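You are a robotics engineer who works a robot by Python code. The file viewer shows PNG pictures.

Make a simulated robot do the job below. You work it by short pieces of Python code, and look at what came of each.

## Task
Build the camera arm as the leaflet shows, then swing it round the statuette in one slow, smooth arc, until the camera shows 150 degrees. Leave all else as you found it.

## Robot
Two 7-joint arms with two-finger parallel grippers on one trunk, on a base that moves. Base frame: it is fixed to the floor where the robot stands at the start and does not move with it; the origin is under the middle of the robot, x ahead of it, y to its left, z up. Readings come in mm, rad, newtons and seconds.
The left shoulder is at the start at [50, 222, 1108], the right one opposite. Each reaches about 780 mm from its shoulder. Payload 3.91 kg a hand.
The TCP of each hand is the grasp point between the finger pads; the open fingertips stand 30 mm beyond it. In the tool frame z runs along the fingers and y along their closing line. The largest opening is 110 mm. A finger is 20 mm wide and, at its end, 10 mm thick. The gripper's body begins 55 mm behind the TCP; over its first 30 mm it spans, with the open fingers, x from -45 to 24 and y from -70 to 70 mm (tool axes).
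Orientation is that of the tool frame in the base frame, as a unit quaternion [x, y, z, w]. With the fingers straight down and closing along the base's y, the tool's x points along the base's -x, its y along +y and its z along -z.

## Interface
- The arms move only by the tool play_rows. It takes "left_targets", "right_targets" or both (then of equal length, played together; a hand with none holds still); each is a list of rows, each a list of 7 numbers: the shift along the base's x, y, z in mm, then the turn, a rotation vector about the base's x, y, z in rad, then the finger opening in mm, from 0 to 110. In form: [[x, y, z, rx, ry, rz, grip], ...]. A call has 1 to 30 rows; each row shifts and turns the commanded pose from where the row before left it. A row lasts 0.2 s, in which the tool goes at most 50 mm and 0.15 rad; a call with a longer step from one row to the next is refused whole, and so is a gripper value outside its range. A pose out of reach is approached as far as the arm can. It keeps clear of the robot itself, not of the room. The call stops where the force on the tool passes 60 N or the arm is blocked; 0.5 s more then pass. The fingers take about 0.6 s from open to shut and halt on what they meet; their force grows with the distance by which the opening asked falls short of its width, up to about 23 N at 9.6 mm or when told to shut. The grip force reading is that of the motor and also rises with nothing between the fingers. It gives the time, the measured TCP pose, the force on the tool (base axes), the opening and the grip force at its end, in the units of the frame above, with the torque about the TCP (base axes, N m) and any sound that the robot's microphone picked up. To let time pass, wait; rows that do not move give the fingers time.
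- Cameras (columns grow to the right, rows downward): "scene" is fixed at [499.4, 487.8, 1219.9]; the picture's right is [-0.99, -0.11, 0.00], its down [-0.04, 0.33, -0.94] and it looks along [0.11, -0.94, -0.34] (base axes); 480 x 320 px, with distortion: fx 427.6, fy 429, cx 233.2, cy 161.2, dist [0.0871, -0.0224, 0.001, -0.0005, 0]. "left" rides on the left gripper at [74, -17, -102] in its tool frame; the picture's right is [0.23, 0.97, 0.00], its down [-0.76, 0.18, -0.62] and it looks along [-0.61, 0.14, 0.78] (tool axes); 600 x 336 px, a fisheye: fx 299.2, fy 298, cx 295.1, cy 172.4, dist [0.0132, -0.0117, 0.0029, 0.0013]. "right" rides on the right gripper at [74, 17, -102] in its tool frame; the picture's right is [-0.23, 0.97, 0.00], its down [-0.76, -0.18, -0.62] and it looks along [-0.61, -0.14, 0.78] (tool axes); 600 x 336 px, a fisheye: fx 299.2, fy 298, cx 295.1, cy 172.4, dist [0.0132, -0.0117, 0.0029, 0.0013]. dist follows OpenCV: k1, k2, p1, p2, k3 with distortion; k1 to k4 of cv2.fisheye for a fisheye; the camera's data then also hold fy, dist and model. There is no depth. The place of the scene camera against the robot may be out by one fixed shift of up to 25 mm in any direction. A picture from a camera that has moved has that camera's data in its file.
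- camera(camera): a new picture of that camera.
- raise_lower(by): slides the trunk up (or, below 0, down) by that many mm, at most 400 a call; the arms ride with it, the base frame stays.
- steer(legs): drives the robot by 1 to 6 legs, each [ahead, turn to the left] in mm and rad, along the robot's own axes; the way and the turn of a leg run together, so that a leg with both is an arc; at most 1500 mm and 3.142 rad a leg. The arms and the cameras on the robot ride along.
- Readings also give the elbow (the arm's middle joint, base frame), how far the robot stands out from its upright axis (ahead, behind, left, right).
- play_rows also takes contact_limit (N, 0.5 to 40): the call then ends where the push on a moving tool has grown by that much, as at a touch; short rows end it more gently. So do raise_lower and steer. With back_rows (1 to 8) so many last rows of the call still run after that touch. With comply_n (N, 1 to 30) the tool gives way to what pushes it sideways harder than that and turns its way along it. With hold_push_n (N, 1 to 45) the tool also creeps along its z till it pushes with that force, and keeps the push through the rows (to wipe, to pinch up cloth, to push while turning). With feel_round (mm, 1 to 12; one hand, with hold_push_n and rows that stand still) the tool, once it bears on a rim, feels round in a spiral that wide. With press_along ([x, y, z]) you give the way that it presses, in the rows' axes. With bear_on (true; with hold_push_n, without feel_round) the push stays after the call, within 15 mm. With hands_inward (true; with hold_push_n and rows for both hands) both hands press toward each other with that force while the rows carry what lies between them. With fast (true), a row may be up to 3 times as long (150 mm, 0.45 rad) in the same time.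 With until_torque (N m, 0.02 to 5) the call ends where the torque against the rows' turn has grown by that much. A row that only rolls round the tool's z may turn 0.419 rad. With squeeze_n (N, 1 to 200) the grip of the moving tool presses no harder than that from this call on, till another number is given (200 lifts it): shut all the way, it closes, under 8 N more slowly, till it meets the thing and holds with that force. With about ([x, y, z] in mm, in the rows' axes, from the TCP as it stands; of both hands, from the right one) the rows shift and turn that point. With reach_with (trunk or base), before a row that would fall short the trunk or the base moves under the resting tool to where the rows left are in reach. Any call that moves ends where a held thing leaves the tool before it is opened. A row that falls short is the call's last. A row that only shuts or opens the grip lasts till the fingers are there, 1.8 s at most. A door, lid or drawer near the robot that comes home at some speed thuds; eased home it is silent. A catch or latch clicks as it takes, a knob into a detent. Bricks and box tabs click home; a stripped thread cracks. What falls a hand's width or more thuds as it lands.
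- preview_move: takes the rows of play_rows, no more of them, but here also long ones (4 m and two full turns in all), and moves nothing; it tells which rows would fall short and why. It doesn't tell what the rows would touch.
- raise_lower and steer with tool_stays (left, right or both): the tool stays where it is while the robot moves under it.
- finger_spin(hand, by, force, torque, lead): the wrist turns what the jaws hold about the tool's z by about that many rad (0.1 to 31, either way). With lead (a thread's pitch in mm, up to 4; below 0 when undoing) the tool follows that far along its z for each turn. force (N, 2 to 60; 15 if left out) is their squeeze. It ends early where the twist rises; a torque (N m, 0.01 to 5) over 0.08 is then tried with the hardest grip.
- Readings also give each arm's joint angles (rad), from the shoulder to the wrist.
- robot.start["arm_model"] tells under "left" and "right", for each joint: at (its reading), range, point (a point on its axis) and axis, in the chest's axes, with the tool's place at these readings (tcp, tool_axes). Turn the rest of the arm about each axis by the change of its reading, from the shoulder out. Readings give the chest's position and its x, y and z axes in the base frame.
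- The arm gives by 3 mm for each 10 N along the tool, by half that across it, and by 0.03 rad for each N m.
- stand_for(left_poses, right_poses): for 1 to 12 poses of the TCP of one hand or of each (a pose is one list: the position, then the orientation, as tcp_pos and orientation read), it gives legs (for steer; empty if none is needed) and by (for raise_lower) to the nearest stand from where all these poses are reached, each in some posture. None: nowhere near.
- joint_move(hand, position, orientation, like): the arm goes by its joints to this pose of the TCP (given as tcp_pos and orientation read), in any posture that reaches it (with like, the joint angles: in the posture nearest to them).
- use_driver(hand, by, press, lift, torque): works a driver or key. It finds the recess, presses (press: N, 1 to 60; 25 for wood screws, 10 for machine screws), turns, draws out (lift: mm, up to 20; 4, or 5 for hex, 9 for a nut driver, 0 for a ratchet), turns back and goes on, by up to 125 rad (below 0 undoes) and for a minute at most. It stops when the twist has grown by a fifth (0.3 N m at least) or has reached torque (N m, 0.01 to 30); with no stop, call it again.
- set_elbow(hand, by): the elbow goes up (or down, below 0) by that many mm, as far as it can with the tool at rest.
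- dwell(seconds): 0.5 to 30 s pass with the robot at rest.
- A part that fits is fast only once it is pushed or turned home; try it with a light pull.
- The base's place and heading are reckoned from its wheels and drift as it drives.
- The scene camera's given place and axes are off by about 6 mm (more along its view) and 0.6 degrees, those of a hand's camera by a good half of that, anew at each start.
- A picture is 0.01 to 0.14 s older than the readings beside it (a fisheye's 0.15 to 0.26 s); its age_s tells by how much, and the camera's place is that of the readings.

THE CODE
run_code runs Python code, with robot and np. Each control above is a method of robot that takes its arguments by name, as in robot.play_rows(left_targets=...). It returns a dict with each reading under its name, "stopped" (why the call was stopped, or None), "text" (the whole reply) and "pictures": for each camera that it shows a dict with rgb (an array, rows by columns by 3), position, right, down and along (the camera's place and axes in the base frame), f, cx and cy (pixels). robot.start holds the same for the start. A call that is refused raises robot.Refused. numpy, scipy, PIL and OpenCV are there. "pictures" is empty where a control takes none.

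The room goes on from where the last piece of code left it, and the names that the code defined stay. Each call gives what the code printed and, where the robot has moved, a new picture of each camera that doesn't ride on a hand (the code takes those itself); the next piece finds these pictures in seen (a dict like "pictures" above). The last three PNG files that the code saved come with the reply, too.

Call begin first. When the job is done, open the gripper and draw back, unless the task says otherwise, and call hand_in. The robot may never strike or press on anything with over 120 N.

Request:
begin()

```text
The code runs in /workdir/runs/start0.
clock: 0.0
left_tcp_pos: [464.8, 32.3, 992.9]
left_orientation: [-0.002, 1.0, 0.0, 0.0]
left_wrist_force: [0.3, -0.2, 1.4]
left_torque: [0.01, 0.02, -0.01]
left_finger_gap: 109.9
left_grip_force: 0.0
left_joint angles: [1.765, 0.295, -1.59, 1.466, -1.391, 1.627, -1.967]
left_elbow: [336.1, 290.0, 1163.1]
right_tcp_pos: [336.1, -323.1, 975.9]
right_orientation: [-0.001, 1.0, 0.0, 0.0]
right_wrist_force: [0.4, 1.1, -0.2]
right_torque: [0.03, 0.01, -0.01]
right_finger_gap: 110.1
right_grip_force: 0.1
right_joint angles: [-0.314, 2.009, 0.333, 2.171, 1.913, -1.333, 0.7]
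right_elbow: [109.6, -488.5, 1227.9]
trunk travel left (down, up): [-350.0, 132.0]
robot x, y, heading: [0.5, 1.9, 0.001]
stands out: [510.0, 293.0, 349.0, 563.0]
chest position: [0.8, -0.5, 1107.7]
chest axes: [[1.0, 0.0, 0.0], [0.0, 1.0, 0.0], [0.0, 0.0, 1.0]]
at 0 s; pictures: scene
```

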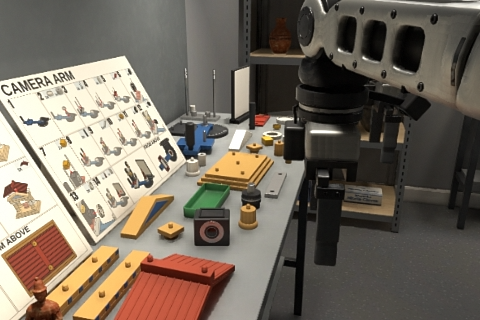

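```python
from PIL import Image
import cv2, json
print(robot.start.keys())
print(robot.start['arm_model'])
def save(p,name,scale=2):
    im=Image.fromarray(p['rgb'])
    im=im.resize((im.width*scale,im.height*scale),Image.LANCZOS)
    im.save(name)
for c in ['scene','left','right']:
    r=robot.camera(camera=c)
    p=r['pictures'][c]
    print({k:v for k,v in p.items() if k!='rgb'})
    save(p,c+'.png',3 if c=='scene' else 2)
print(r['text'])
```

```text
dict_keys(['stopped', 'text', 'clock', 'left_tcp_pos', 'left_orientation', 'left_wrist_force', 'left_torque', 'left_finger_gap', 'left_grip_force', 'left_joint angles', 'left_elbow', 'right_tcp_pos', 'right_orientation', 'right_wrist_force', 'right_torque', 'right_finger_gap', 'right_grip_force', 'right_joint angles', 'right_elbow', 'trunk travel left (down, up)', 'robot x, y, heading', 'stands out', 'chest position', 'chest axes', 'pictures', 'arm_model'])
{'left': {'at': [1.76488, 0.29566, -1.59052, 1.46538, -1.39033, 1.62682, -1.96734], 'range': [[-1.15192, 2.96706], [-0.40143, 2.56563], [-2.56563, 2.56563], [0.03491, 2.51327], [-2.86234, 2.86234], [-2.00713, 2.00713], [-3.00197, 3.00197]], 'point': [[50.0, 157.8, 0.0], [50.0, 222.2, 0.0], [133.8, 248.3, 16.5], [335.1, 289.8, 55.6], [388.9, 212.8, 64.4], [464.6, 32.6, 75.4], [464.6, 32.6, 20.4]], 'axis': [[0.0, -1.0, 0.0], [-0.1928, 0.0, 0.9812], [-0.9387, -0.2914, -0.1844], [0.1871, 0.0188, -0.9822], [-0.3869, 0.9204, -0.0561], [0.9219, 0.3875, 0.0004], [-0.0004, 0.0, 1.0]], 'slides': [False, False, False, False, False, False, False], 'tcp': [464.7, 32.6, -114.6], 'tool_axes': [[-1.0, -0.0015, -0.0004], [-0.0015, 1.0, 0.0], [0.0004, 0.0, -1.0]]}, 'right': {'at': [-0.31433, 2.00818, 0.33388, 2.17102, 1.9134, -1.33291, 0.70023], 'range': [[-1.15192, 2.96706], [-0.40143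, 2.56563], [-2.56563, 2.56563], [0.03491, 2.51327], [-2.86234, 2.86234], [-2.00713, 2.00713], [-3.00197, 3.00197]], 'point': [[50.0, -157.8, 0.0], [50.0, -222.2, 0.0], [61.7, -303.1, 36.0], [108.8, -489.1, 119.7], [190.6, -444.7, 104.5], [336.2, -322.1, 58.4], [336.2, -322.1, 3.4]], 'axis': [[0.0, -1.0, 0.0], [-0.951, 0.0, 0.3092], [0.131, -0.9059, 0.4028], [-0.047, 0.4002, 0.9152], [0.7433, 0.6261, -0.2356], [0.6444, -0.7647, 0.0004], [0.0003, -0.0003, -1.0]], 'slides': [False, False, False, False, False, False, False], 'tcp': [336.2, -322.2, -131.6], 'tool_axes': [[-1.0, 0.0001, -0.0003], [0.0001, 1.0, -0.0003], [0.0003, -0.0003, -1.0]]}}
{'position': array([ 499.4,  487.8, 1219.9]), 'right': array([-0.9935, -0.114 ,  0.    ]), 'down': array([-0.0382,  0.333 , -0.9422]), 'along': array([ 0.1074, -0.936 , -0.3352]), 'f': 427.6, 'cx': 233.2, 'cy': 161.2, 'fy': 429.0, 'dist': array([ 0.0871, -0.0224,  0.001 , -0.0005,  0.    ]), 'model': 'radial', 'age_s': 0.091}
{'position': array([ 391.1,   15.9, 1094.8]), 'right': array([-2.281e-01,  9.736e-01, -2.000e-04]), 'down': array([0.7624, 0.1787, 0.6219]), 'along': array([ 0.6055,  0.1417, -0.7831]), 'f': 299.2, 'cx': 295.1, 'cy': 172.4, 'fy': 298.0, 'dist': array([ 0.0132, -0.0117,  0.0029,  0.0013]), 'model': 'fisheye', 'age_s': 0.198}
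{'position': array([ 263.1, -305.8, 1078.7]), 'right': array([0.2283, 0.9736, 0.0013]), 'down': array([ 0.7606, -0.1792,  0.624 ]), 'along': array([ 0.6077, -0.1415, -0.7814]), 'f': 299.2, 'cx': 295.1, 'cy': 172.4, 'fy': 298.0, 'dist': array([ 0.0132, -0.0117,  0.0029,  0.0013]), 'model': 'fisheye', 'age_s': 0.188}
taken
at 0 s; pictures: scene.png, left.png, right.png
```

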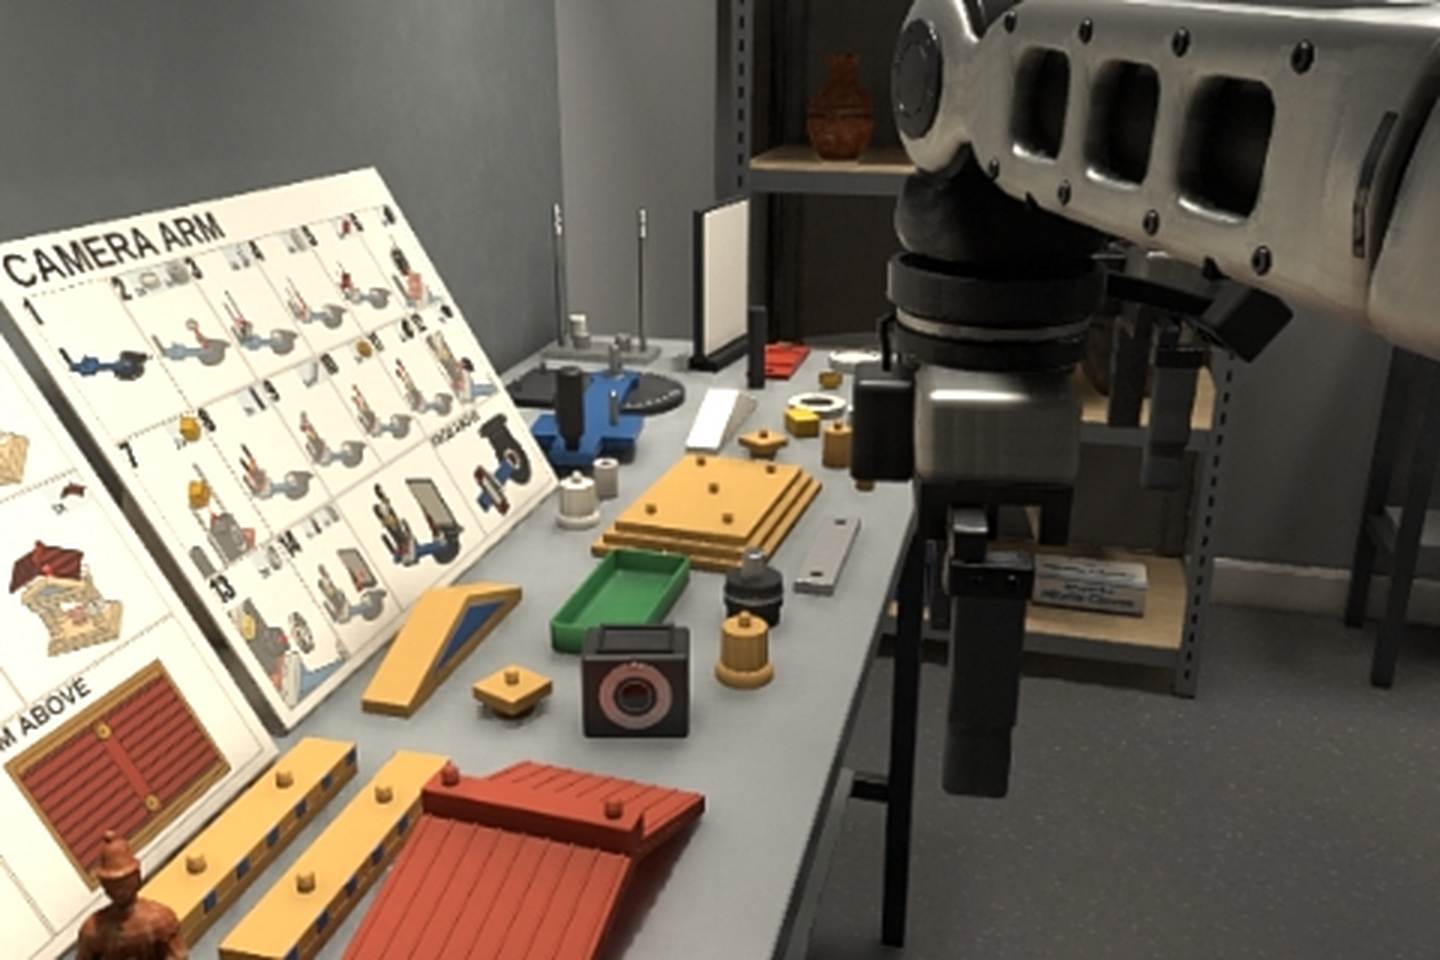

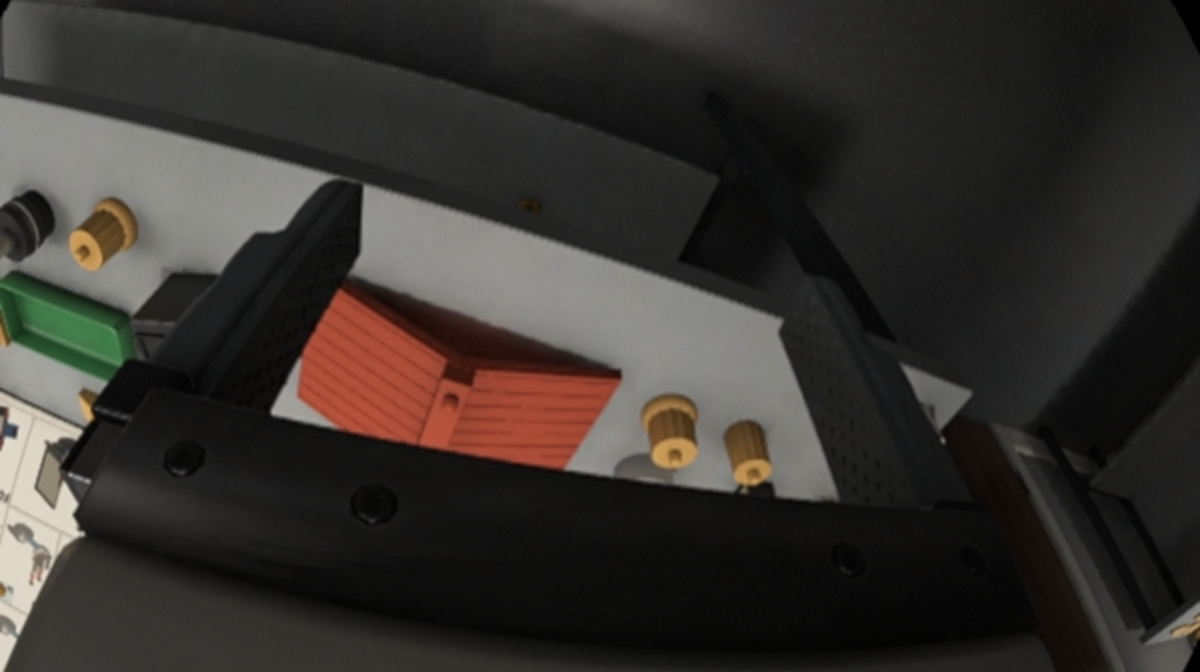

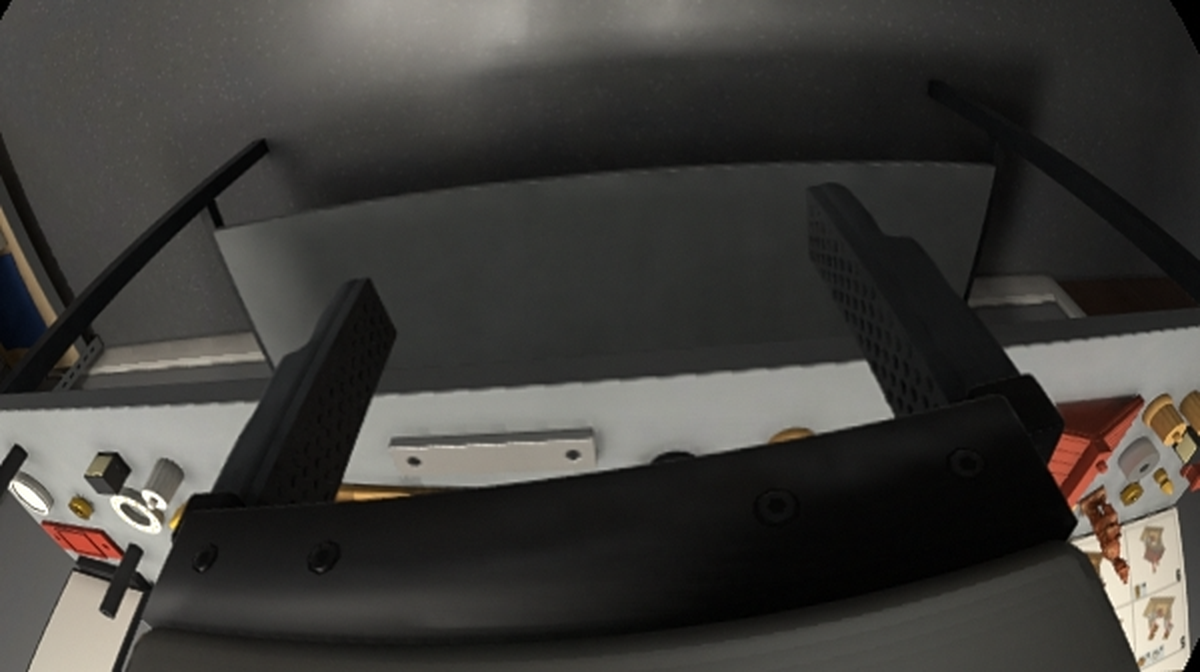

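```python
import numpy as np, cv2, pickle, time
from scipy.spatial.transform import Rotation as Rot
from PIL import Image, ImageDraw
np.set_printoptions(precision=3,suppress=True,linewidth=160)
A=np.array
def unit(v):
    v=A(v,float); return v/np.linalg.norm(v)
def camR(p):
    R=np.stack([p['right'],p['down'],p['along']],1).astype(float)
    u,s,vt=np.linalg.svd(R); return u@vt
def proj(p,P):
    P=np.atleast_2d(A(P,float))
    q=(P-p['position'])@camR(p)
    d=p['dist']
    if p['model']=='fisheye':
        r=np.hypot(q[:,0],q[:,1])+1e-12
        th=np.arctan2(r,q[:,2])
        td=th*(1+d[0]*th**2+d[1]*th**4+d[2]*th**6+d[3]*th**8)
        x=q[:,0]/r*td; y=q[:,1]/r*td
    else:
        x0=q[:,0]/q[:,2]; y0=q[:,1]/q[:,2]; r2=x0**2+y0**2
        k=1+d[0]*r2+d[1]*r2**2+d[4]*r2**3
        x=x0*k+2*d[2]*x0*y0+d[3]*(r2+2*x0**2); y=y0*k+d[2]*(r2+2*y0**2)+2*d[3]*x0*y0
    return np.stack([x*p['f']+p['cx'],y*p['fy']+p['cy']],1)
def ray(p,uv):
    x=(uv[0]-p['cx'])/p['f']; y=(uv[1]-p['cy'])/p['fy']; d=p['dist']
    if p['model']=='fisheye':
        td=np.hypot(x,y)+1e-12; th=td
        for i in range(12):
            th=td/(1+d[0]*th**2+d[1]*th**4+d[2]*th**6+d[3]*th**8)
        v=A([x/td*np.sin(th),y/td*np.sin(th),np.cos(th)])
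    else:
        x0,y0=x,y
        for i in range(15):
            r2=x0**2+y0**2; k=1+d[0]*r2+d[1]*r2**2+d[4]*r2**3
            x0=(x-2*d[2]*x0*y0-d[3]*(r2+2*x0**2))/k; y0=(y-d[2]*(r2+2*y0**2)-2*d[3]*x0*y0)/k
        v=unit([x0,y0,1])
    return camR(p)@v
def onz(p,uv,z):
    r=ray(p,uv); return p['position']+r*(z-p['position'][2])/r[2]
def tri(obs):
    M=np.zeros((3,3)); b=np.zeros(3)
    for p,uv in obs:
        r=ray(p,uv); Q=np.eye(3)-np.outer(r,r); M+=Q; b+=Q@p['position']
    X=np.linalg.solve(M,b)
    return X,[np.round(proj(p,X)[0]-A(uv),1) for p,uv in obs]
PIC={}
def snap(c,name=None):
    p=robot.camera(camera=c)['pictures'][c]
    if name: PIC[name]=p
    return p
s0=snap('scene','s0'); l0=snap('left','l0'); r0=snap('right','r0')
print(tri([(s0,(745/3,620/3)),(l0,(83/2,252/2))]))
print(tri([(s0,(612/3,806/3)),(l0,(450/2,400/2))]))
print(tri([(s0,(705/3,795/3)),(l0,(343/2,287/2))]))
print(tri([(s0,(817/3,574/3)),(r0,(573/2,455/2))]))
print(tri([(s0,(842/3,522/3)),(r0,(414/2,461/2))]))
```

```text
(array([ 553.032, -214.703,  883.441]), [array([-0.4, -0.6]), array([ 0.7, -1. ])])
(array([596.541,  -4.523, 889.551]), [array([-0.7, -0.9]), array([ 0.8, -1.4])])
(array([562.375, -67.106, 858.519]), [array([-1.4, -1.6]), array([ 1.6, -2.7])])
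(array([ 514.649, -373.98 ,  848.752]), [array([-1. , -1.5]), array([ 0.6, -3.3])])
(array([ 497.101, -467.115,  853.22 ]), [array([-0.7, -1.1]), array([ 0.5, -2.5])])
at 0 s; pictures: none, as the robot has not moved
```

```python
ST={'r':robot.start}
GR={'left':110.,'right':110.}
def upd(r):
    if 'left_tcp_pos' in r: ST['r']=r
    return r
def pos(h): return A(ST['r'][h+'_tcp_pos'],float)
def ori(h): return Rot.from_quat(ST['r'][h+'_orientation'])
def brief(r,h=None):
    for hh in ([h] if h else ['left','right']):
        Rm=Rot.from_quat(r[hh+'_orientation']).as_matrix()
        print(hh,'pos',A(r[hh+'_tcp_pos']),'z',Rm[:,2],'y',Rm[:,1],'F',r[hh+'_wrist_force'],'T',r[hh+'_torque'],'gap',r[hh+'_finger_gap'],'gf',r[hh+'_grip_force'])
    if r.get('stopped'): print('STOPPED:',r['stopped'])
    for l in r['text'].split('\n'):
        k=l.split(':')[0]
        if not any(k.startswith(x) for x in ['left_','right_','clock','trunk travel','robot x','stands out','chest']): print('  >',l)
def rows_to(h,P=None,R=None,grip=None,step=40,rstep=0.12,n=None,frm=None):
    p0,R0=(pos(h),ori(h)) if frm is None else frm
    d=np.zeros(3) if P is None else A(P,float)-p0
    rv=np.zeros(3) if R is None else (R*R0.inv()).as_rotvec()
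    if n is None: n=int(max(1,np.ceil(np.linalg.norm(d)/step),np.ceil(np.linalg.norm(rv)/rstep)))
    g=GR[h] if grip is None else grip
    return [list(map(float,list(d/n)+list(rv/n)+[g])) for i in range(n)]
def play(h,rows,quiet=False,**k):
    for i in range(0,len(rows),30):
        r=upd(robot.play_rows(**{h+'_targets':rows[i:i+30]},**k))
        GR[h]=rows[min(i+29,len(rows)-1)][6]
        if r['stopped']: break
    if not quiet or r['stopped']: brief(r,h)
    return r
def goto(h,P=None,R=None,grip=None,step=40,rstep=0.12,n=None,quiet=False,**k):
    return play(h,rows_to(h,P,R,grip,step,rstep,n),quiet=quiet,**k)
def move(h,d,grip=None,step=40,n=None,quiet=False,**k):
    return goto(h,pos(h)+A(d,float),None,grip,step,n=n,quiet=quiet,**k)
def prev(h,P=None,R=None):
    r=robot.preview_move(**{h+'_targets':rows_to(h,P,R,step=50,rstep=0.15)}); print(r['text']); return r
DOWN=Rot.from_quat([0,1,0,0])
def Rz(a): return Rot.from_euler('z',a,degrees=True)
def Ry(a): return Rot.from_euler('y',a,degrees=True)
def Rx(a): return Rot.from_euler('x',a,degrees=True)
def tool(yaw=0,pitch=0,roll=0):
    # pitch>0 : fingers lean forward(+x) before yaw
    return Rz(yaw)*Ry(-pitch)*Rx(roll)*DOWN
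CAMP={'left':A([74,-17,-102.]),'right':A([74,17,-102.])}
def ortho(p,O,U,V,w,h,s):
    # picture of the plane O + a U + b V, s px per mm
    a,b=np.meshgrid((np.arange(int(w*s))+.5)/s,(np.arange(int(h*s))+.5)/s)
    P=A(O,float)+a.reshape(-1,1)*A(U,float)+b.reshape(-1,1)*A(V,float)
    uv=proj(p,P).astype(np.float32).reshape(a.shape+(2,))
    return cv2.remap(p['rgb'],uv[...,0],uv[...,1],cv2.INTER_CUBIC)
for uv in [(288,728),(557,485),(280,750),(800,930),(915,500)]:
    print(uv,onz(s0,A(uv)/3,840))
print(ray(s0,A((373,167))/3))
print(robot.start['pictures'].keys())
```

```text
(288, 728) [ 807.525 -133.777  840.   ]
(557, 485) [ 745.358 -555.179  840.   ]
(280, 750) [ 802.08  -110.748  840.   ]
(800, 930) [509.402   8.438 840.   ]
(915, 500) [ 434.248 -552.828  840.   ]
[ 0.346 -0.933 -0.1  ]
dict_keys(['scene', 'right', 'left'])
at 0 s; pictures: none, as the robot has not moved
```

```python
r=goto('right',[400,-323,1080],tool(0,15))
r=prev('right',[600,-330,1080],tool(0,38))
```

```text
right pos [ 400.6 -323.1 1080.3] z [ 0.26   0.004 -0.966] y [0.001 1.    0.004] F [0.7, -0.5, -0.1] T [0.0, 0.02, 0.02] gap 110.1 gf 0.1
  > right joints allow a turn about the tool's z of: [2.618, -3.665]
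every row is in reach
at 1 s; pictures: scene
```

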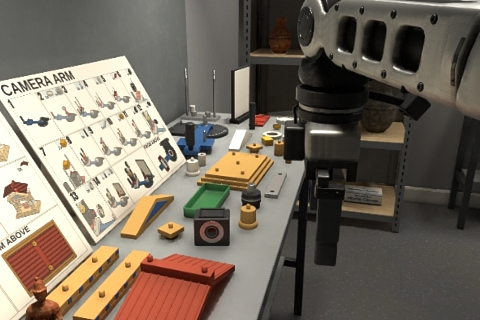

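```python
def save(p,name,scale=2,flip=None):
    a=p['rgb']
    if flip is None: flip=(p['model']=='fisheye')
    im=Image.fromarray(a[::-1,::-1].copy() if flip else a)
    im=im.resize((im.width*scale,im.height*scale),Image.LANCZOS); im.save(name)
r=goto('right',[600,-330,1080],tool(0,38))
p=snap('right','r1'); save(p,'a.png',3)
```

```text
right pos [ 599.2 -329.8 1080.3] z [ 0.61  -0.004 -0.793] y [ 0.003  1.    -0.003] F [-0.5, 0.6, 0.4] T [0.04, 0.02, -0.01] gap 110.1 gf 0.1
  > right joints allow a turn about the tool's z of: [2.618, -3.491]
at 3 s; pictures: scene, a.png
```

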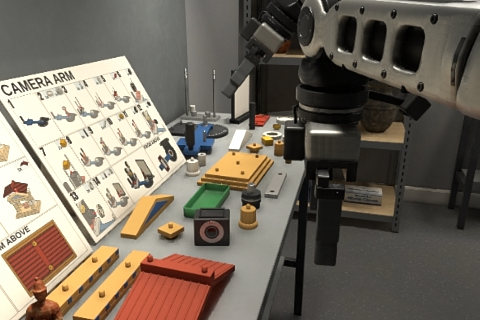

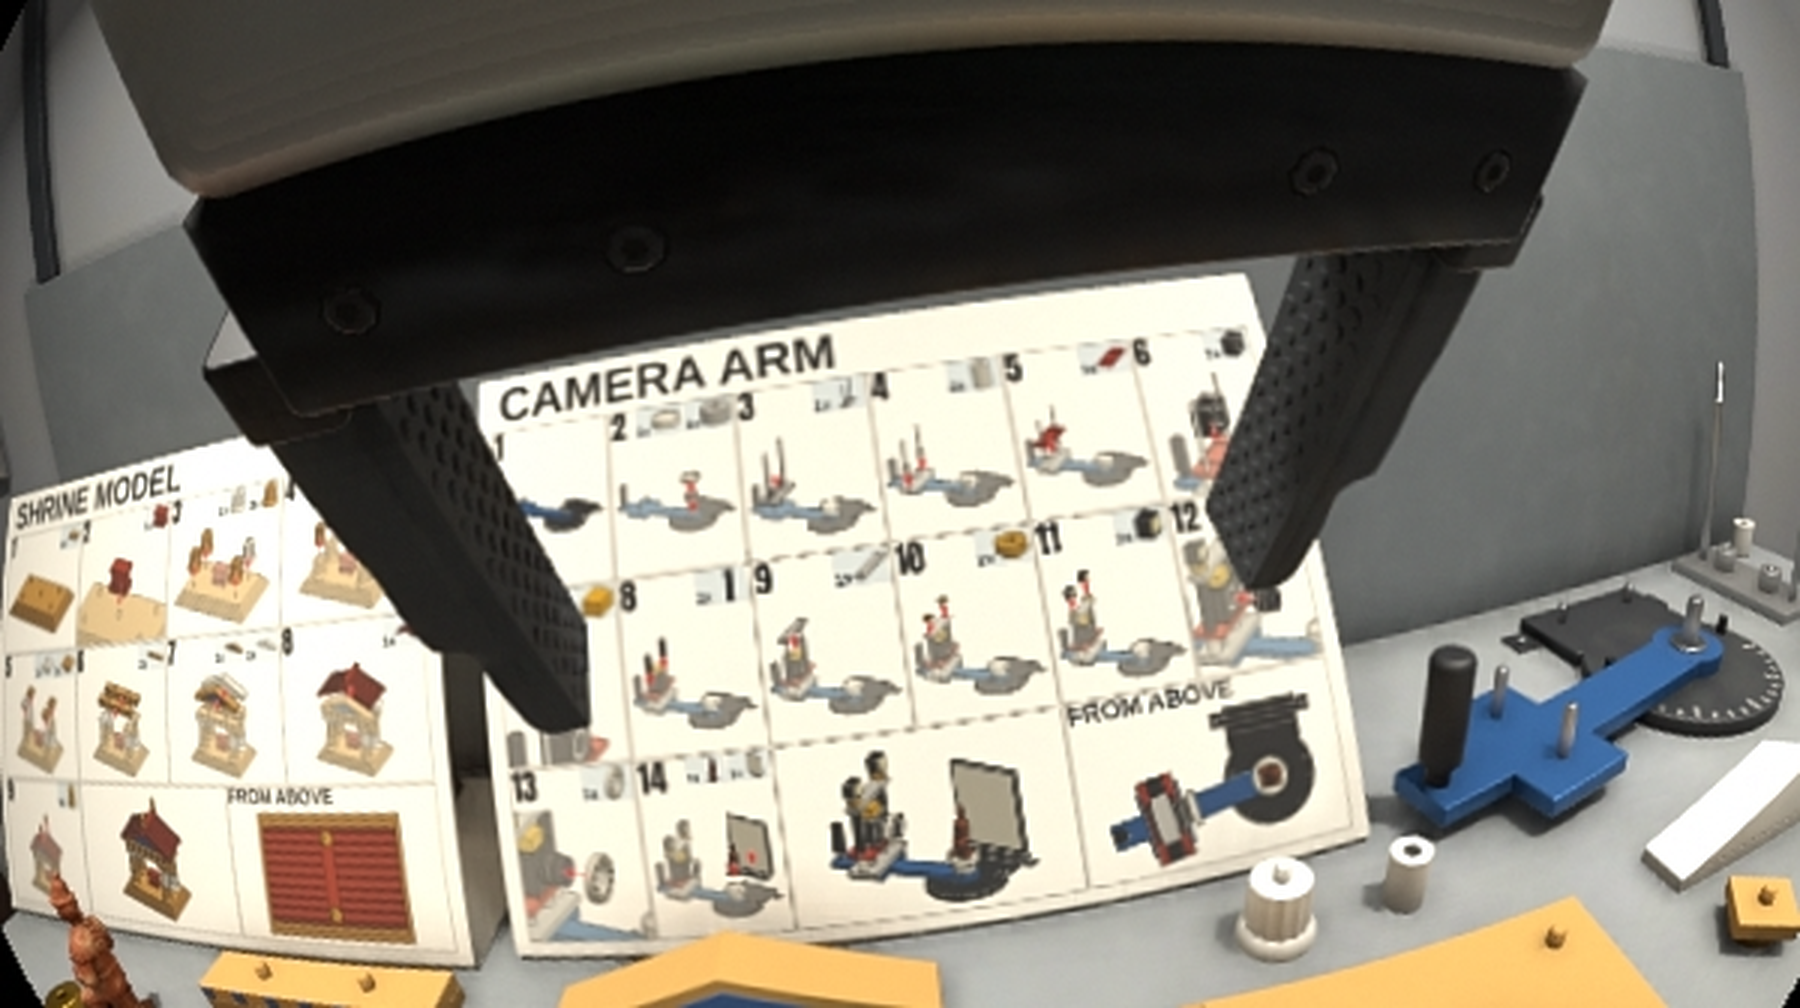

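```python
def F(x,y,s=3): return A([599.5-x/s,335.5-y/s])
def S(x,y,s=3): return A([x/s-.5,y/s-.5])
r1=PIC['r1']
BL=tri([(s0,S(288,728)),(r1,F(523,957))]);BR=tri([(s0,S(557,485)),(r1,F(1367,838))]);TR=tri([(s0,S(373,167)),(r1,F(1245,273))])
print(BL,BR,TR)
r=goto('right',[600,-330,1130],tool(0,0))
p=snap('right','r2'); save(p,'a.png',3)
r=goto('right',[570,-620,1130],tool(-15,0))
p=snap('right','r3'); save(p,'b.png',3)
```

```text
(array([ 812.732, -142.78 ,  835.367]), [array([0., 0.]), array([0. , 0.1])]) (array([ 742.419, -534.806,  849.487]), [array([-0.2, -0.3]), array([-0.1, -0.7])]) (array([ 891.338, -563.529, 1100.886]), [array([0.2, 3.3]), array([-0. ,  4.9])])
right pos [ 598.5 -330.5 1113.8] z [ 0.203 -0.002 -0.979] y [ 0.     1.    -0.002] F [1.1, -0.1, 0.5] T [0.04, 0.01, 0.0] gap 110.1 gf 0.0
  > right hand out of reach, approached as far as the arm can: row 5 (row 5: joint 1, 2 at its end (1 is at the shoulder); short by 7.0 mm and 0.087 rad)
  > right joints allow a turn about the tool's z of: [2.793, -3.142]
right pos [ 589.7 -401.  1118.1] z [ 0.156 -0.003 -0.988] y [0.058 0.998 0.007] F [-0.5, 0.1, -0.1] T [-0.01, 0.04, -0.01] gap 110.1 gf 0.1
  > right hand out of reach, approached as far as the arm can: row 3 (row 3: joint 1, 2 at its end (1 is at the shoulder); short by 37.0 mm and 0.052 rad)
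  > right joints allow a turn about the tool's z of: [2.967, -2.967]
at 6 s; pictures: scene, a.png, b.png
```

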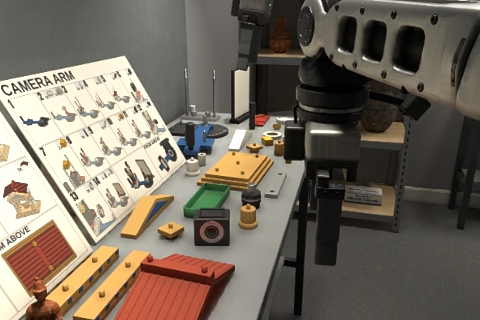

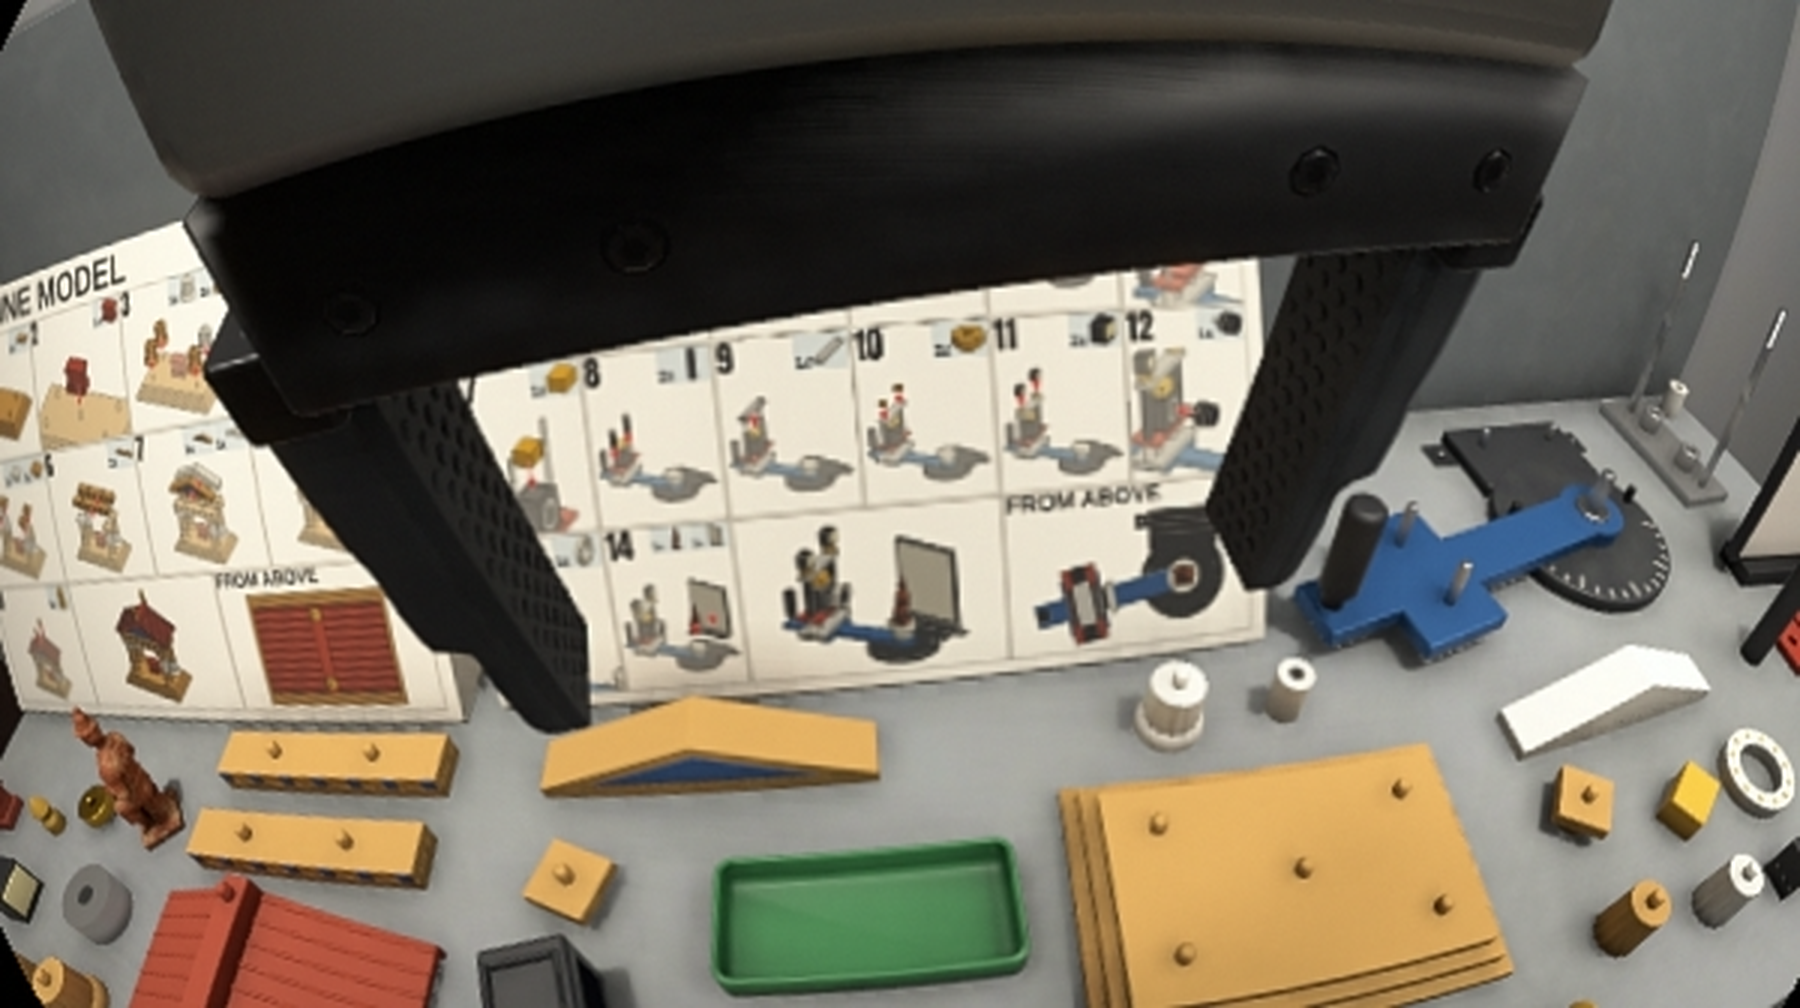

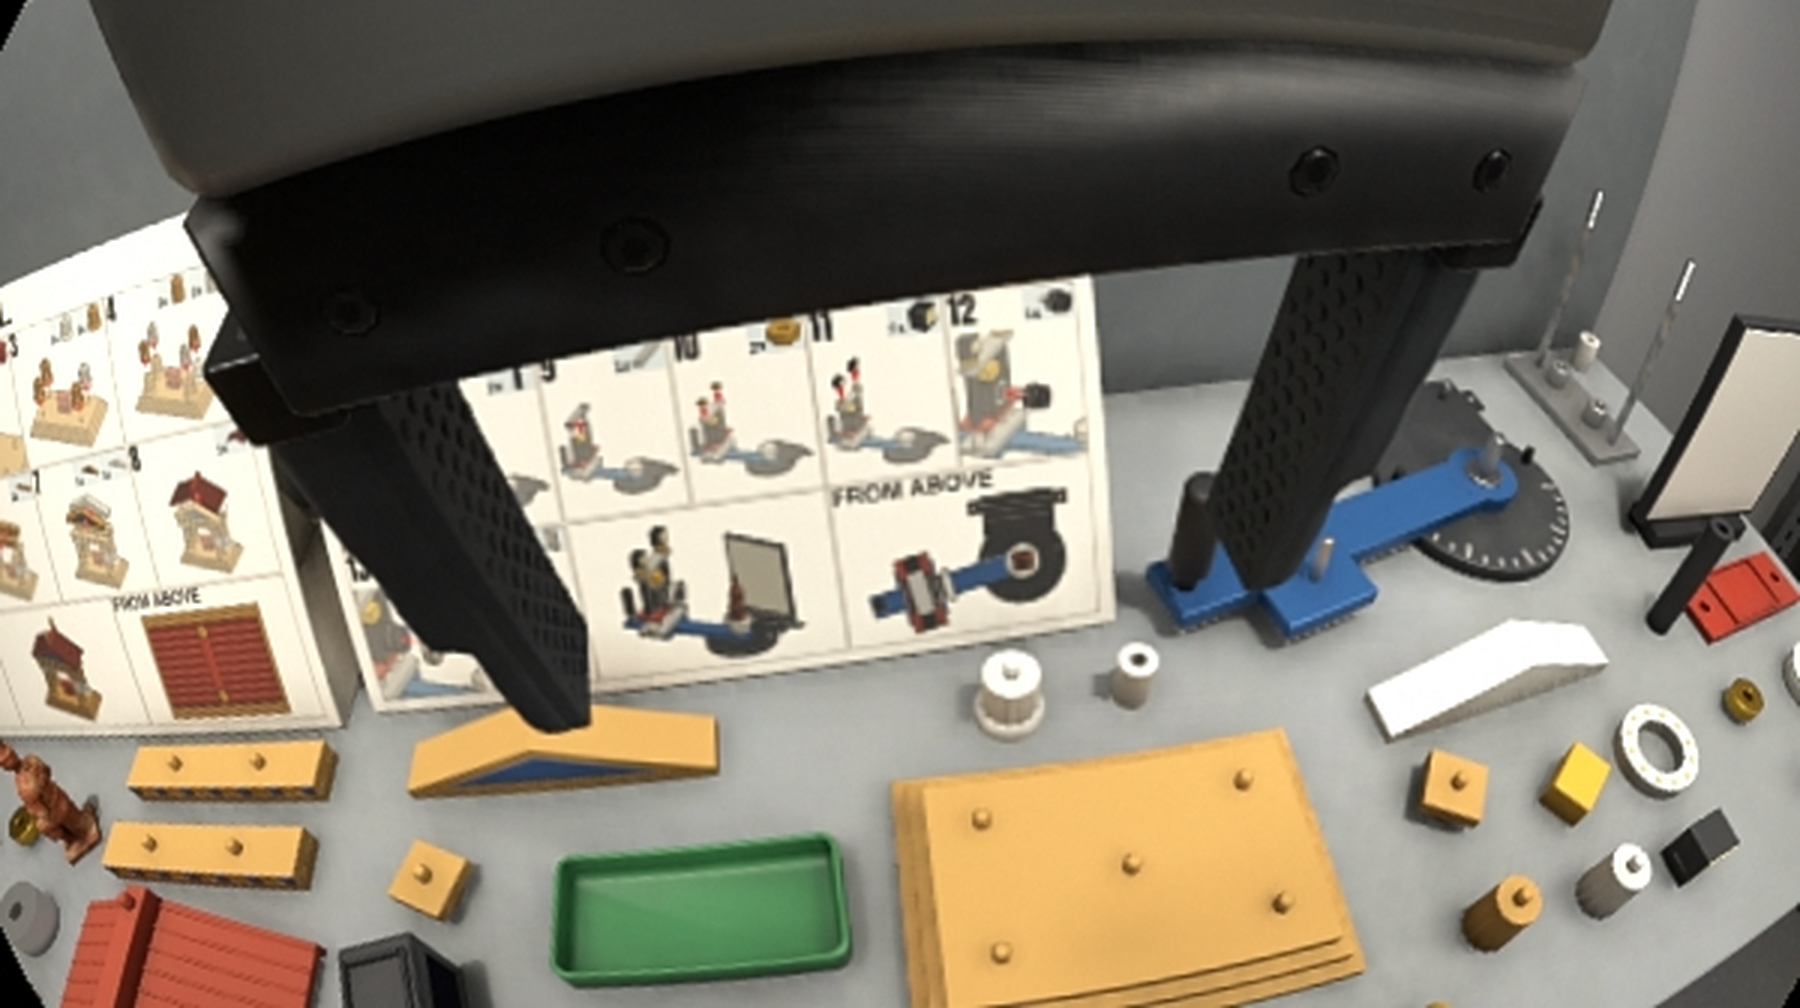

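```python
r=goto('right',[480,-450,1080],tool(-10,0))
r=upd(robot.raise_lower(by=125)); brief(r)
r=goto('left',[560,170,1150],tool(-8,0))
p=snap('left','l1'); save(p,'a.png',3)
r=goto('right',[430,-680,1180],tool(-30,10))
p=snap('right','r4'); save(p,'b.png',3)
```

```text
right pos [ 480.2 -449.8 1079.4] z [ 0.004 -0.004 -1.   ] y [ 0.181  0.983 -0.004] F [-0.2, -0.3, 0.6] T [-0.04, 0.02, 0.01] gap 110.1 gf 0.2
  > right joints allow a turn about the tool's z of: [2.793, -3.316]
left pos [ 464.4   31.9 1118.3] z [ 0.  0. -1.] y [-0.004  1.     0.   ] F [0.1, -0.5, -0.5] T [-0.03, -0.01, 0.01] gap 109.9 gf 0.1
right pos [ 481.6 -450.6 1203.3] z [-0.001 -0.006 -1.   ] y [ 0.183  0.983 -0.006] F [-0.7, -0.1, 0.0] T [-0.01, -0.02, -0.01] gap 110.1 gf 0.1
left pos [ 561.2  171.6 1148.8] z [ 0.     0.002 -1.   ] y [0.142 0.99  0.002] F [0.0, -0.9, -0.4] T [-0.01, -0.01, -0.03] gap 109.9 gf 0.1
  > left joints allow a turn about the tool's z of: [0.349, -5.76]
right pos [ 431.9 -678.4 1179.6] z [ 0.155 -0.084 -0.984] y [0.495 0.869 0.003] F [0.7, 0.6, -0.4] T [0.0, 0.02, 0.01] gap 110.1 gf 0.0
  > right joints allow a turn about the tool's z of: [3.142, -2.793]
at 12 s; pictures: scene, a.png, b.png
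```

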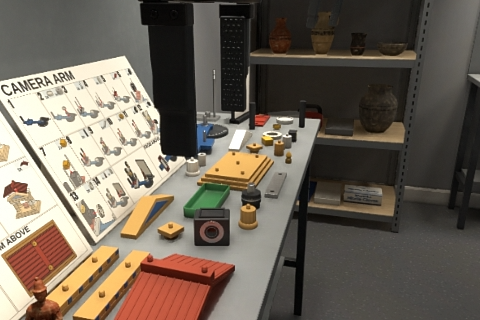

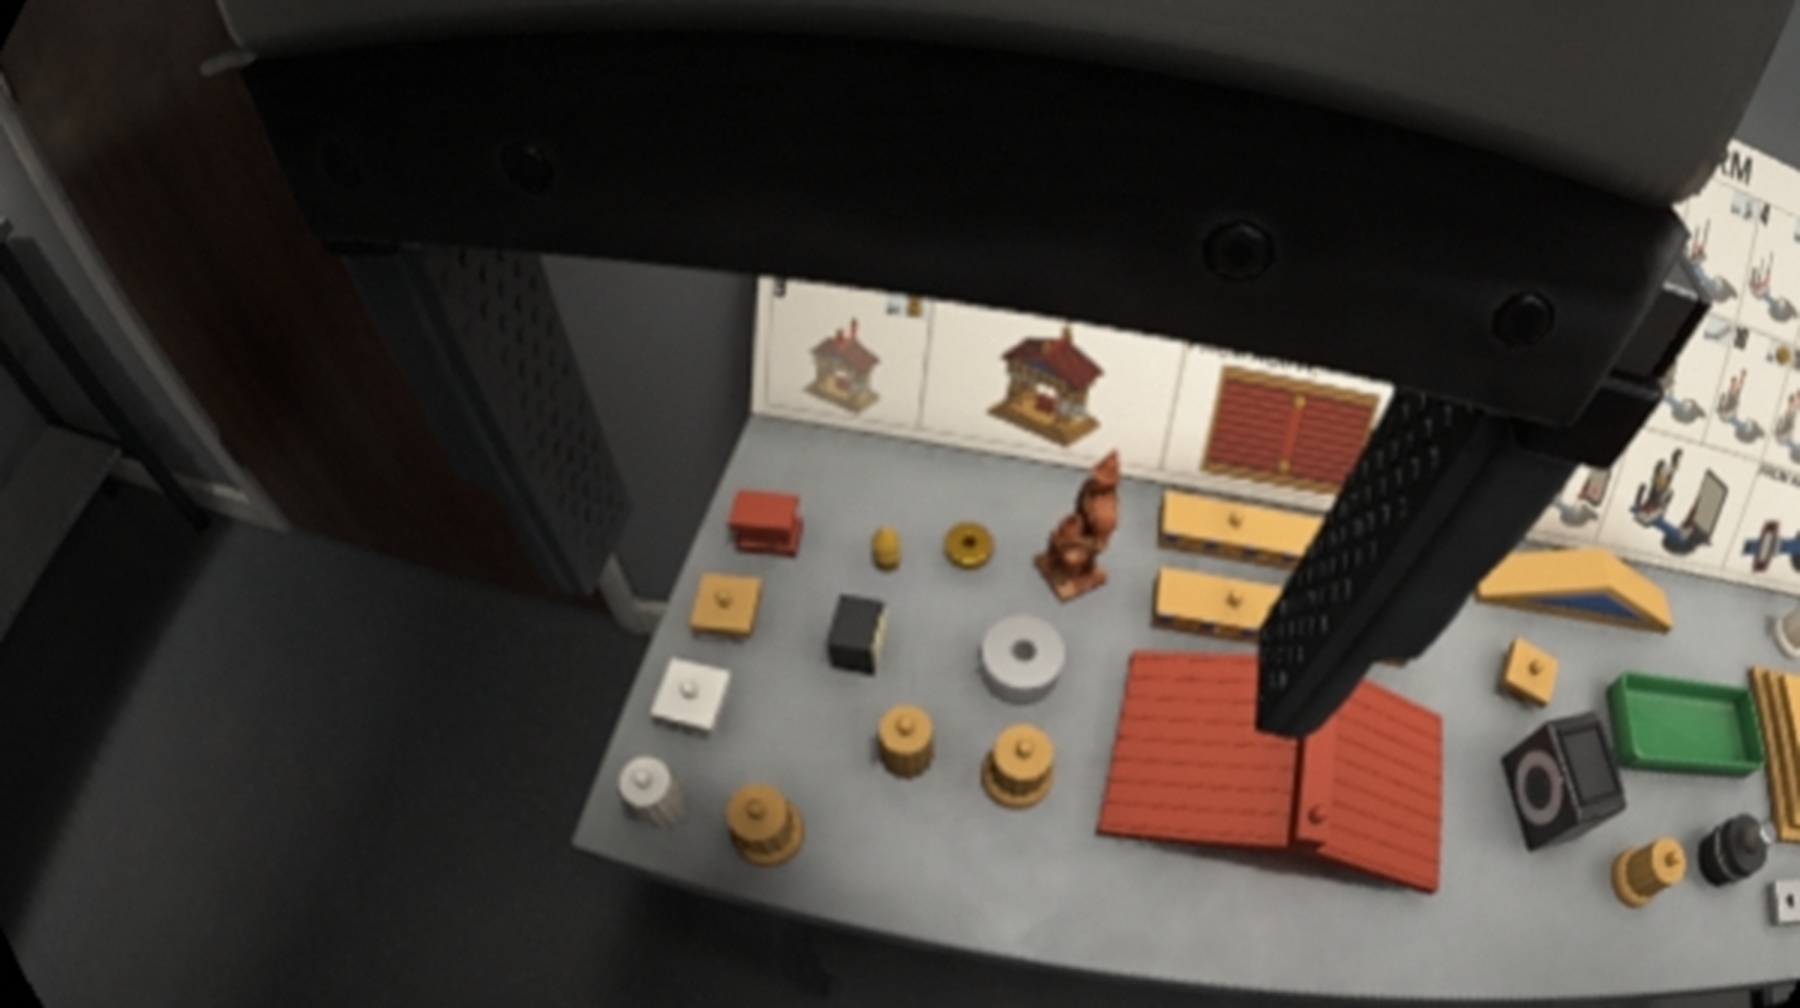

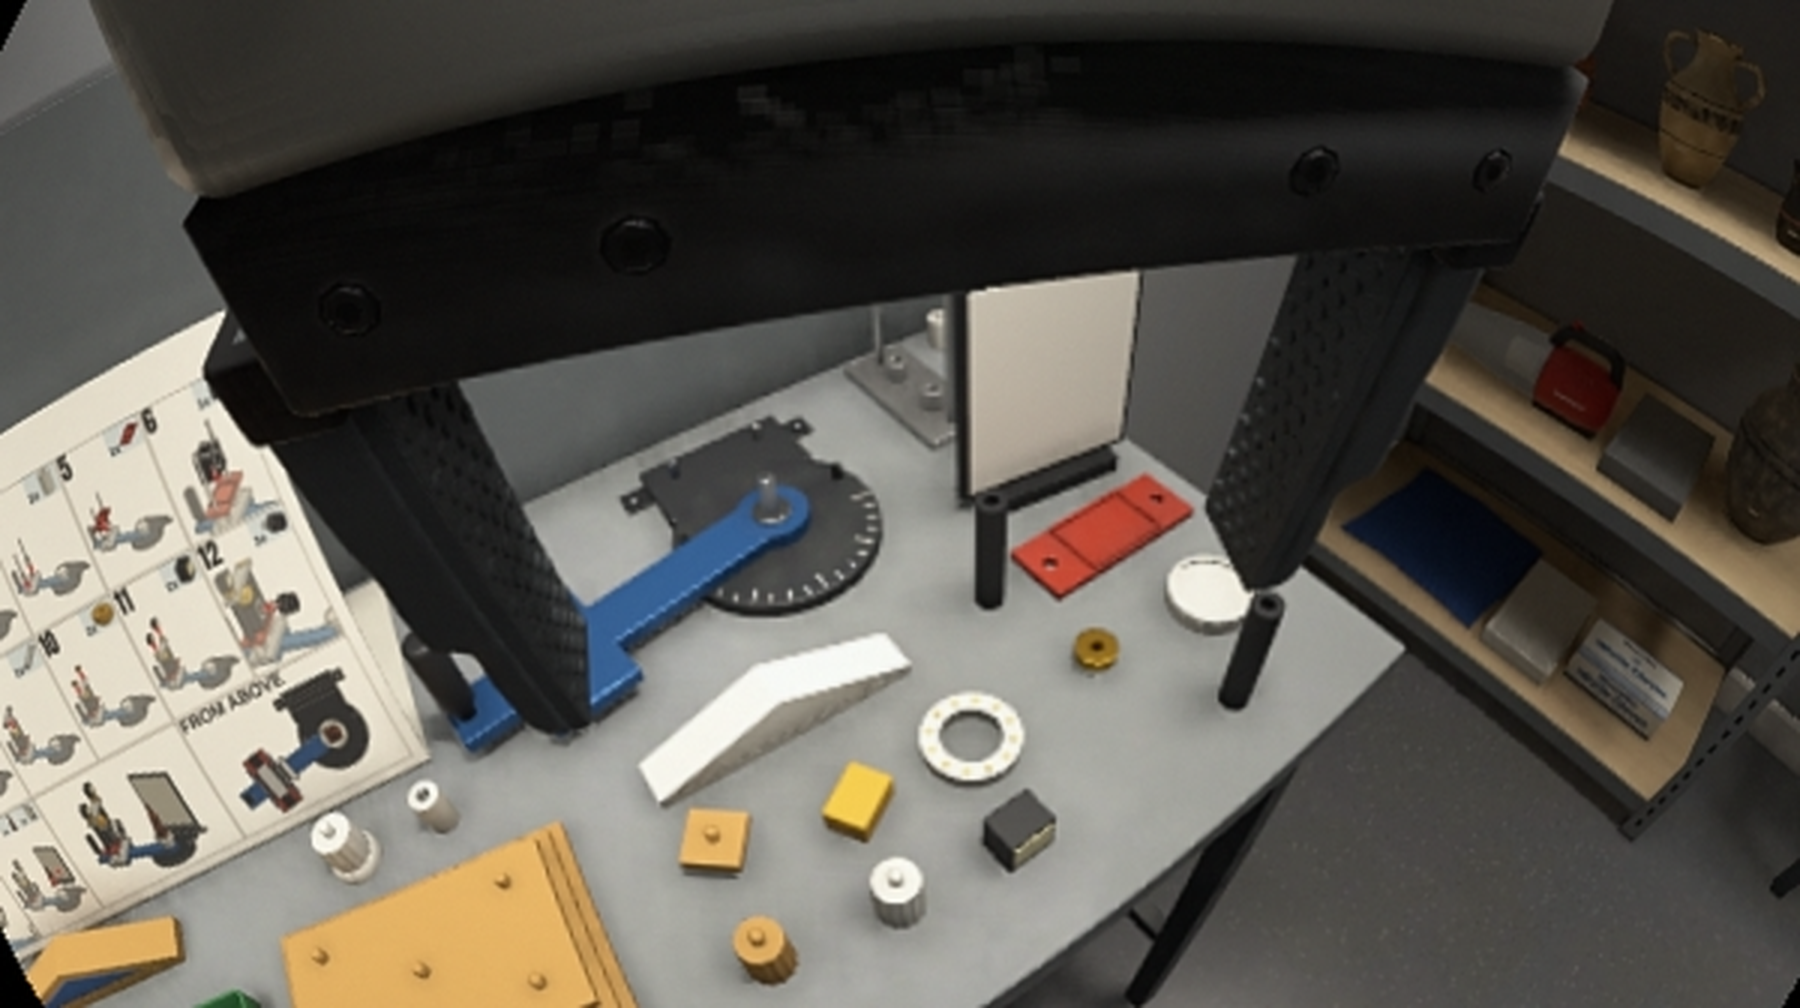

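```python
l1=PIC['l1'];r4=PIC['r4'];r3=PIC['r3'];r2=PIC['r2']
print(tri([(r3,F(1743,690)),(r4,F(1097,647))]), tri([(r2,F(1295,675)),(r4,F(425,797)),(r1,F(1412,851))]))
print(tri([(r2,F(1520,757)),(r4,F(664,805)),(r1,F(1680,893))]))
ZT=842
L={'cornerLF':(l1,575,843,0),'statue':(l1,1070,567,0),'nutL':(l1,969,543,12),'lampL':(l1,858,625,25),'drum':(l1,1023,650,25),'cam':(l1,1590,765,50),'lens':(l1,1740,850,30),
'cornerRF':(r4,1403,648,0),'pivot':(r4,772,508,25),'ring':(r4,972,735,10),'yellow':(r4,858,795,20),'lampR':(r4,1020,820,25),'nutR':(r4,1097,647,12),'tube1':(r4,990,598,0),'tube2':(r4,1233,700,0),'red':(r4,1103,533,5),'dish':(r4,1210,590,10),'screen':(r4,1040,485,5),'rodplate':(r4,912,380,15),'spacer1':(r4,440,820,0),'handle':(r3,1187,582,25),'spacer2':(r3,1585,365,0),'backedge':(r4,530,497,0),'backedge2':(r4,850,360,0)}
for k,(p,x,y,h) in L.items(): print(k,onz(p,F(x,y),ZT+h))
print(ST['r']['text'])
```

```text
(array([ 547.765, -917.065,  833.41 ]), [array([-0. , -0.5]), array([0.2, 0.4])]) (array([ 720.558, -543.693,  853.09 ]), [array([-0.3,  0.9]), array([-0.1, -0.6]), array([ 0.2, -0.4])])
(array([ 640.463, -659.503,  825.57 ]), [array([0.1, 0.7]), array([-0.8, -1.5]), array([0.3, 1.1])])
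cornerLF [579.568 334.815 842.   ]
statue [762.065 101.828 842.   ]
nutL [765.375 158.354 854.   ]
lampL [702.211 210.229 867.   ]
drum [694.761 129.109 867.   ]
cam [ 622.514 -162.932  892.   ]
lens [ 568.47  -289.402  872.   ]
cornerRF [  393.867 -1045.193   842.   ]
pivot [ 760.114 -832.424  867.   ]
ring [ 548.075 -808.67   852.   ]
yellow [ 557.679 -736.652  862.   ]
lampR [ 488.682 -782.711  867.   ]
nutR [ 538.048 -902.333  854.   ]
tube1 [ 617.075 -893.903  842.   ]
tube2 [ 458.517 -935.209  842.   ]
red [ 600.02  -985.837  847.   ]
dish [ 515.16  -989.094  852.   ]
screen [ 662.851 -992.691  847.   ]
rodplate [  813.921 -1008.624   857.   ]
spacer1 [ 710.454 -543.812  842.   ]
handle [ 746.328 -582.203  867.   ]
spacer2 [  849.463 -1066.936   842.   ]
backedge [ 934.059 -714.795  842.   ]
backedge2 [  892.51  -1006.587   842.   ]
clock: 12.0
left_tcp_pos: [560.1, 171.2, 1148.9]
left_orientation: [0.071, 0.997, 0.0, -0.001]
left_wrist_force: [-0.1, 0.5, 0.7]
left_torque: [-0.01, 0.01, 0.0]
left_finger_gap: 109.9
left_grip_force: 0.0
left_joint angles: [1.78, 0.426, -1.581, 1.07, -1.438, 1.73, -2.63]
left_elbow: [322.8, 326.5, 1289.1]
right_tcp_pos: [431.9, -678.4, 1179.6]
right_orientation: [0.255, 0.963, -0.021, 0.086]
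right_wrist_force: [0.7, 0.6, -0.4]
right_torque: [0.0, 0.02, 0.01]
right_finger_gap: 110.1
right_grip_force: 0.0
right_joint angles: [-0.979, 2.094, 0.85, 0.459, 1.899, -1.566, -0.147]
right_elbow: [193.5, -472.8, 1312.5]
right joints allow a turn about the tool's z of: [3.142, -2.793]
trunk travel left (down, up): [-475.0, 7.0]
robot x, y, heading: [0.5, 1.9, 0.001]
stands out: [609.0, 293.0, 390.0, 744.0]
chest position: [-0.2, 0.2, 1233.1]
chest axes: [[1.0, 0.0, 0.0], [0.0, 1.0, -0.0003], [0.0, 0.0003, 1.0]]
at 12 s; pictures: none, as the robot has not moved
```

```python
r=goto('left',[400,170,1150],tool(-8,0))
r=goto('right',[330,-430,1150],tool(30,-25))
p=snap('right','r5'); save(p,'a.png',2)
r=goto('right',[330,-430,1150],tool(100,-5))
p=snap('right','r6'); save(p,'b.png',2)
print(r['stands out'])
```

```text
left pos [ 399.6  169.1 1150.6] z [ 0.002 -0.    -1.   ] y [0.14 0.99 0.  ] F [0.2, -0.8, -0.6] T [0.01, 0.03, 0.01] gap 109.9 gf 0.2
  > left joints allow a turn about the tool's z of: [0.873, -5.236]
right pos [ 329.6 -430.9 1150.6] z [-0.368 -0.218 -0.904] y [-0.502  0.865 -0.004] F [-0.8, -0.5, 0.4] T [0.03, -0.03, -0.03] gap 110.1 gf 0.1
  > right joints allow a turn about the tool's z of: [3.316, -2.793]
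right pos [ 328.8 -429.7 1150.3] z [ 0.006 -0.086 -0.996] y [-0.985 -0.172  0.009] F [0.7, -0.5, -0.9] T [-0.02, -0.02, 0.0] gap 110.1 gf 0.2
  > right joints allow a turn about the tool's z of: [4.363, -1.571]
[447.0, 293.0, 480.0, 580.0]
at 18 s; pictures: scene, a.png, b.png
```

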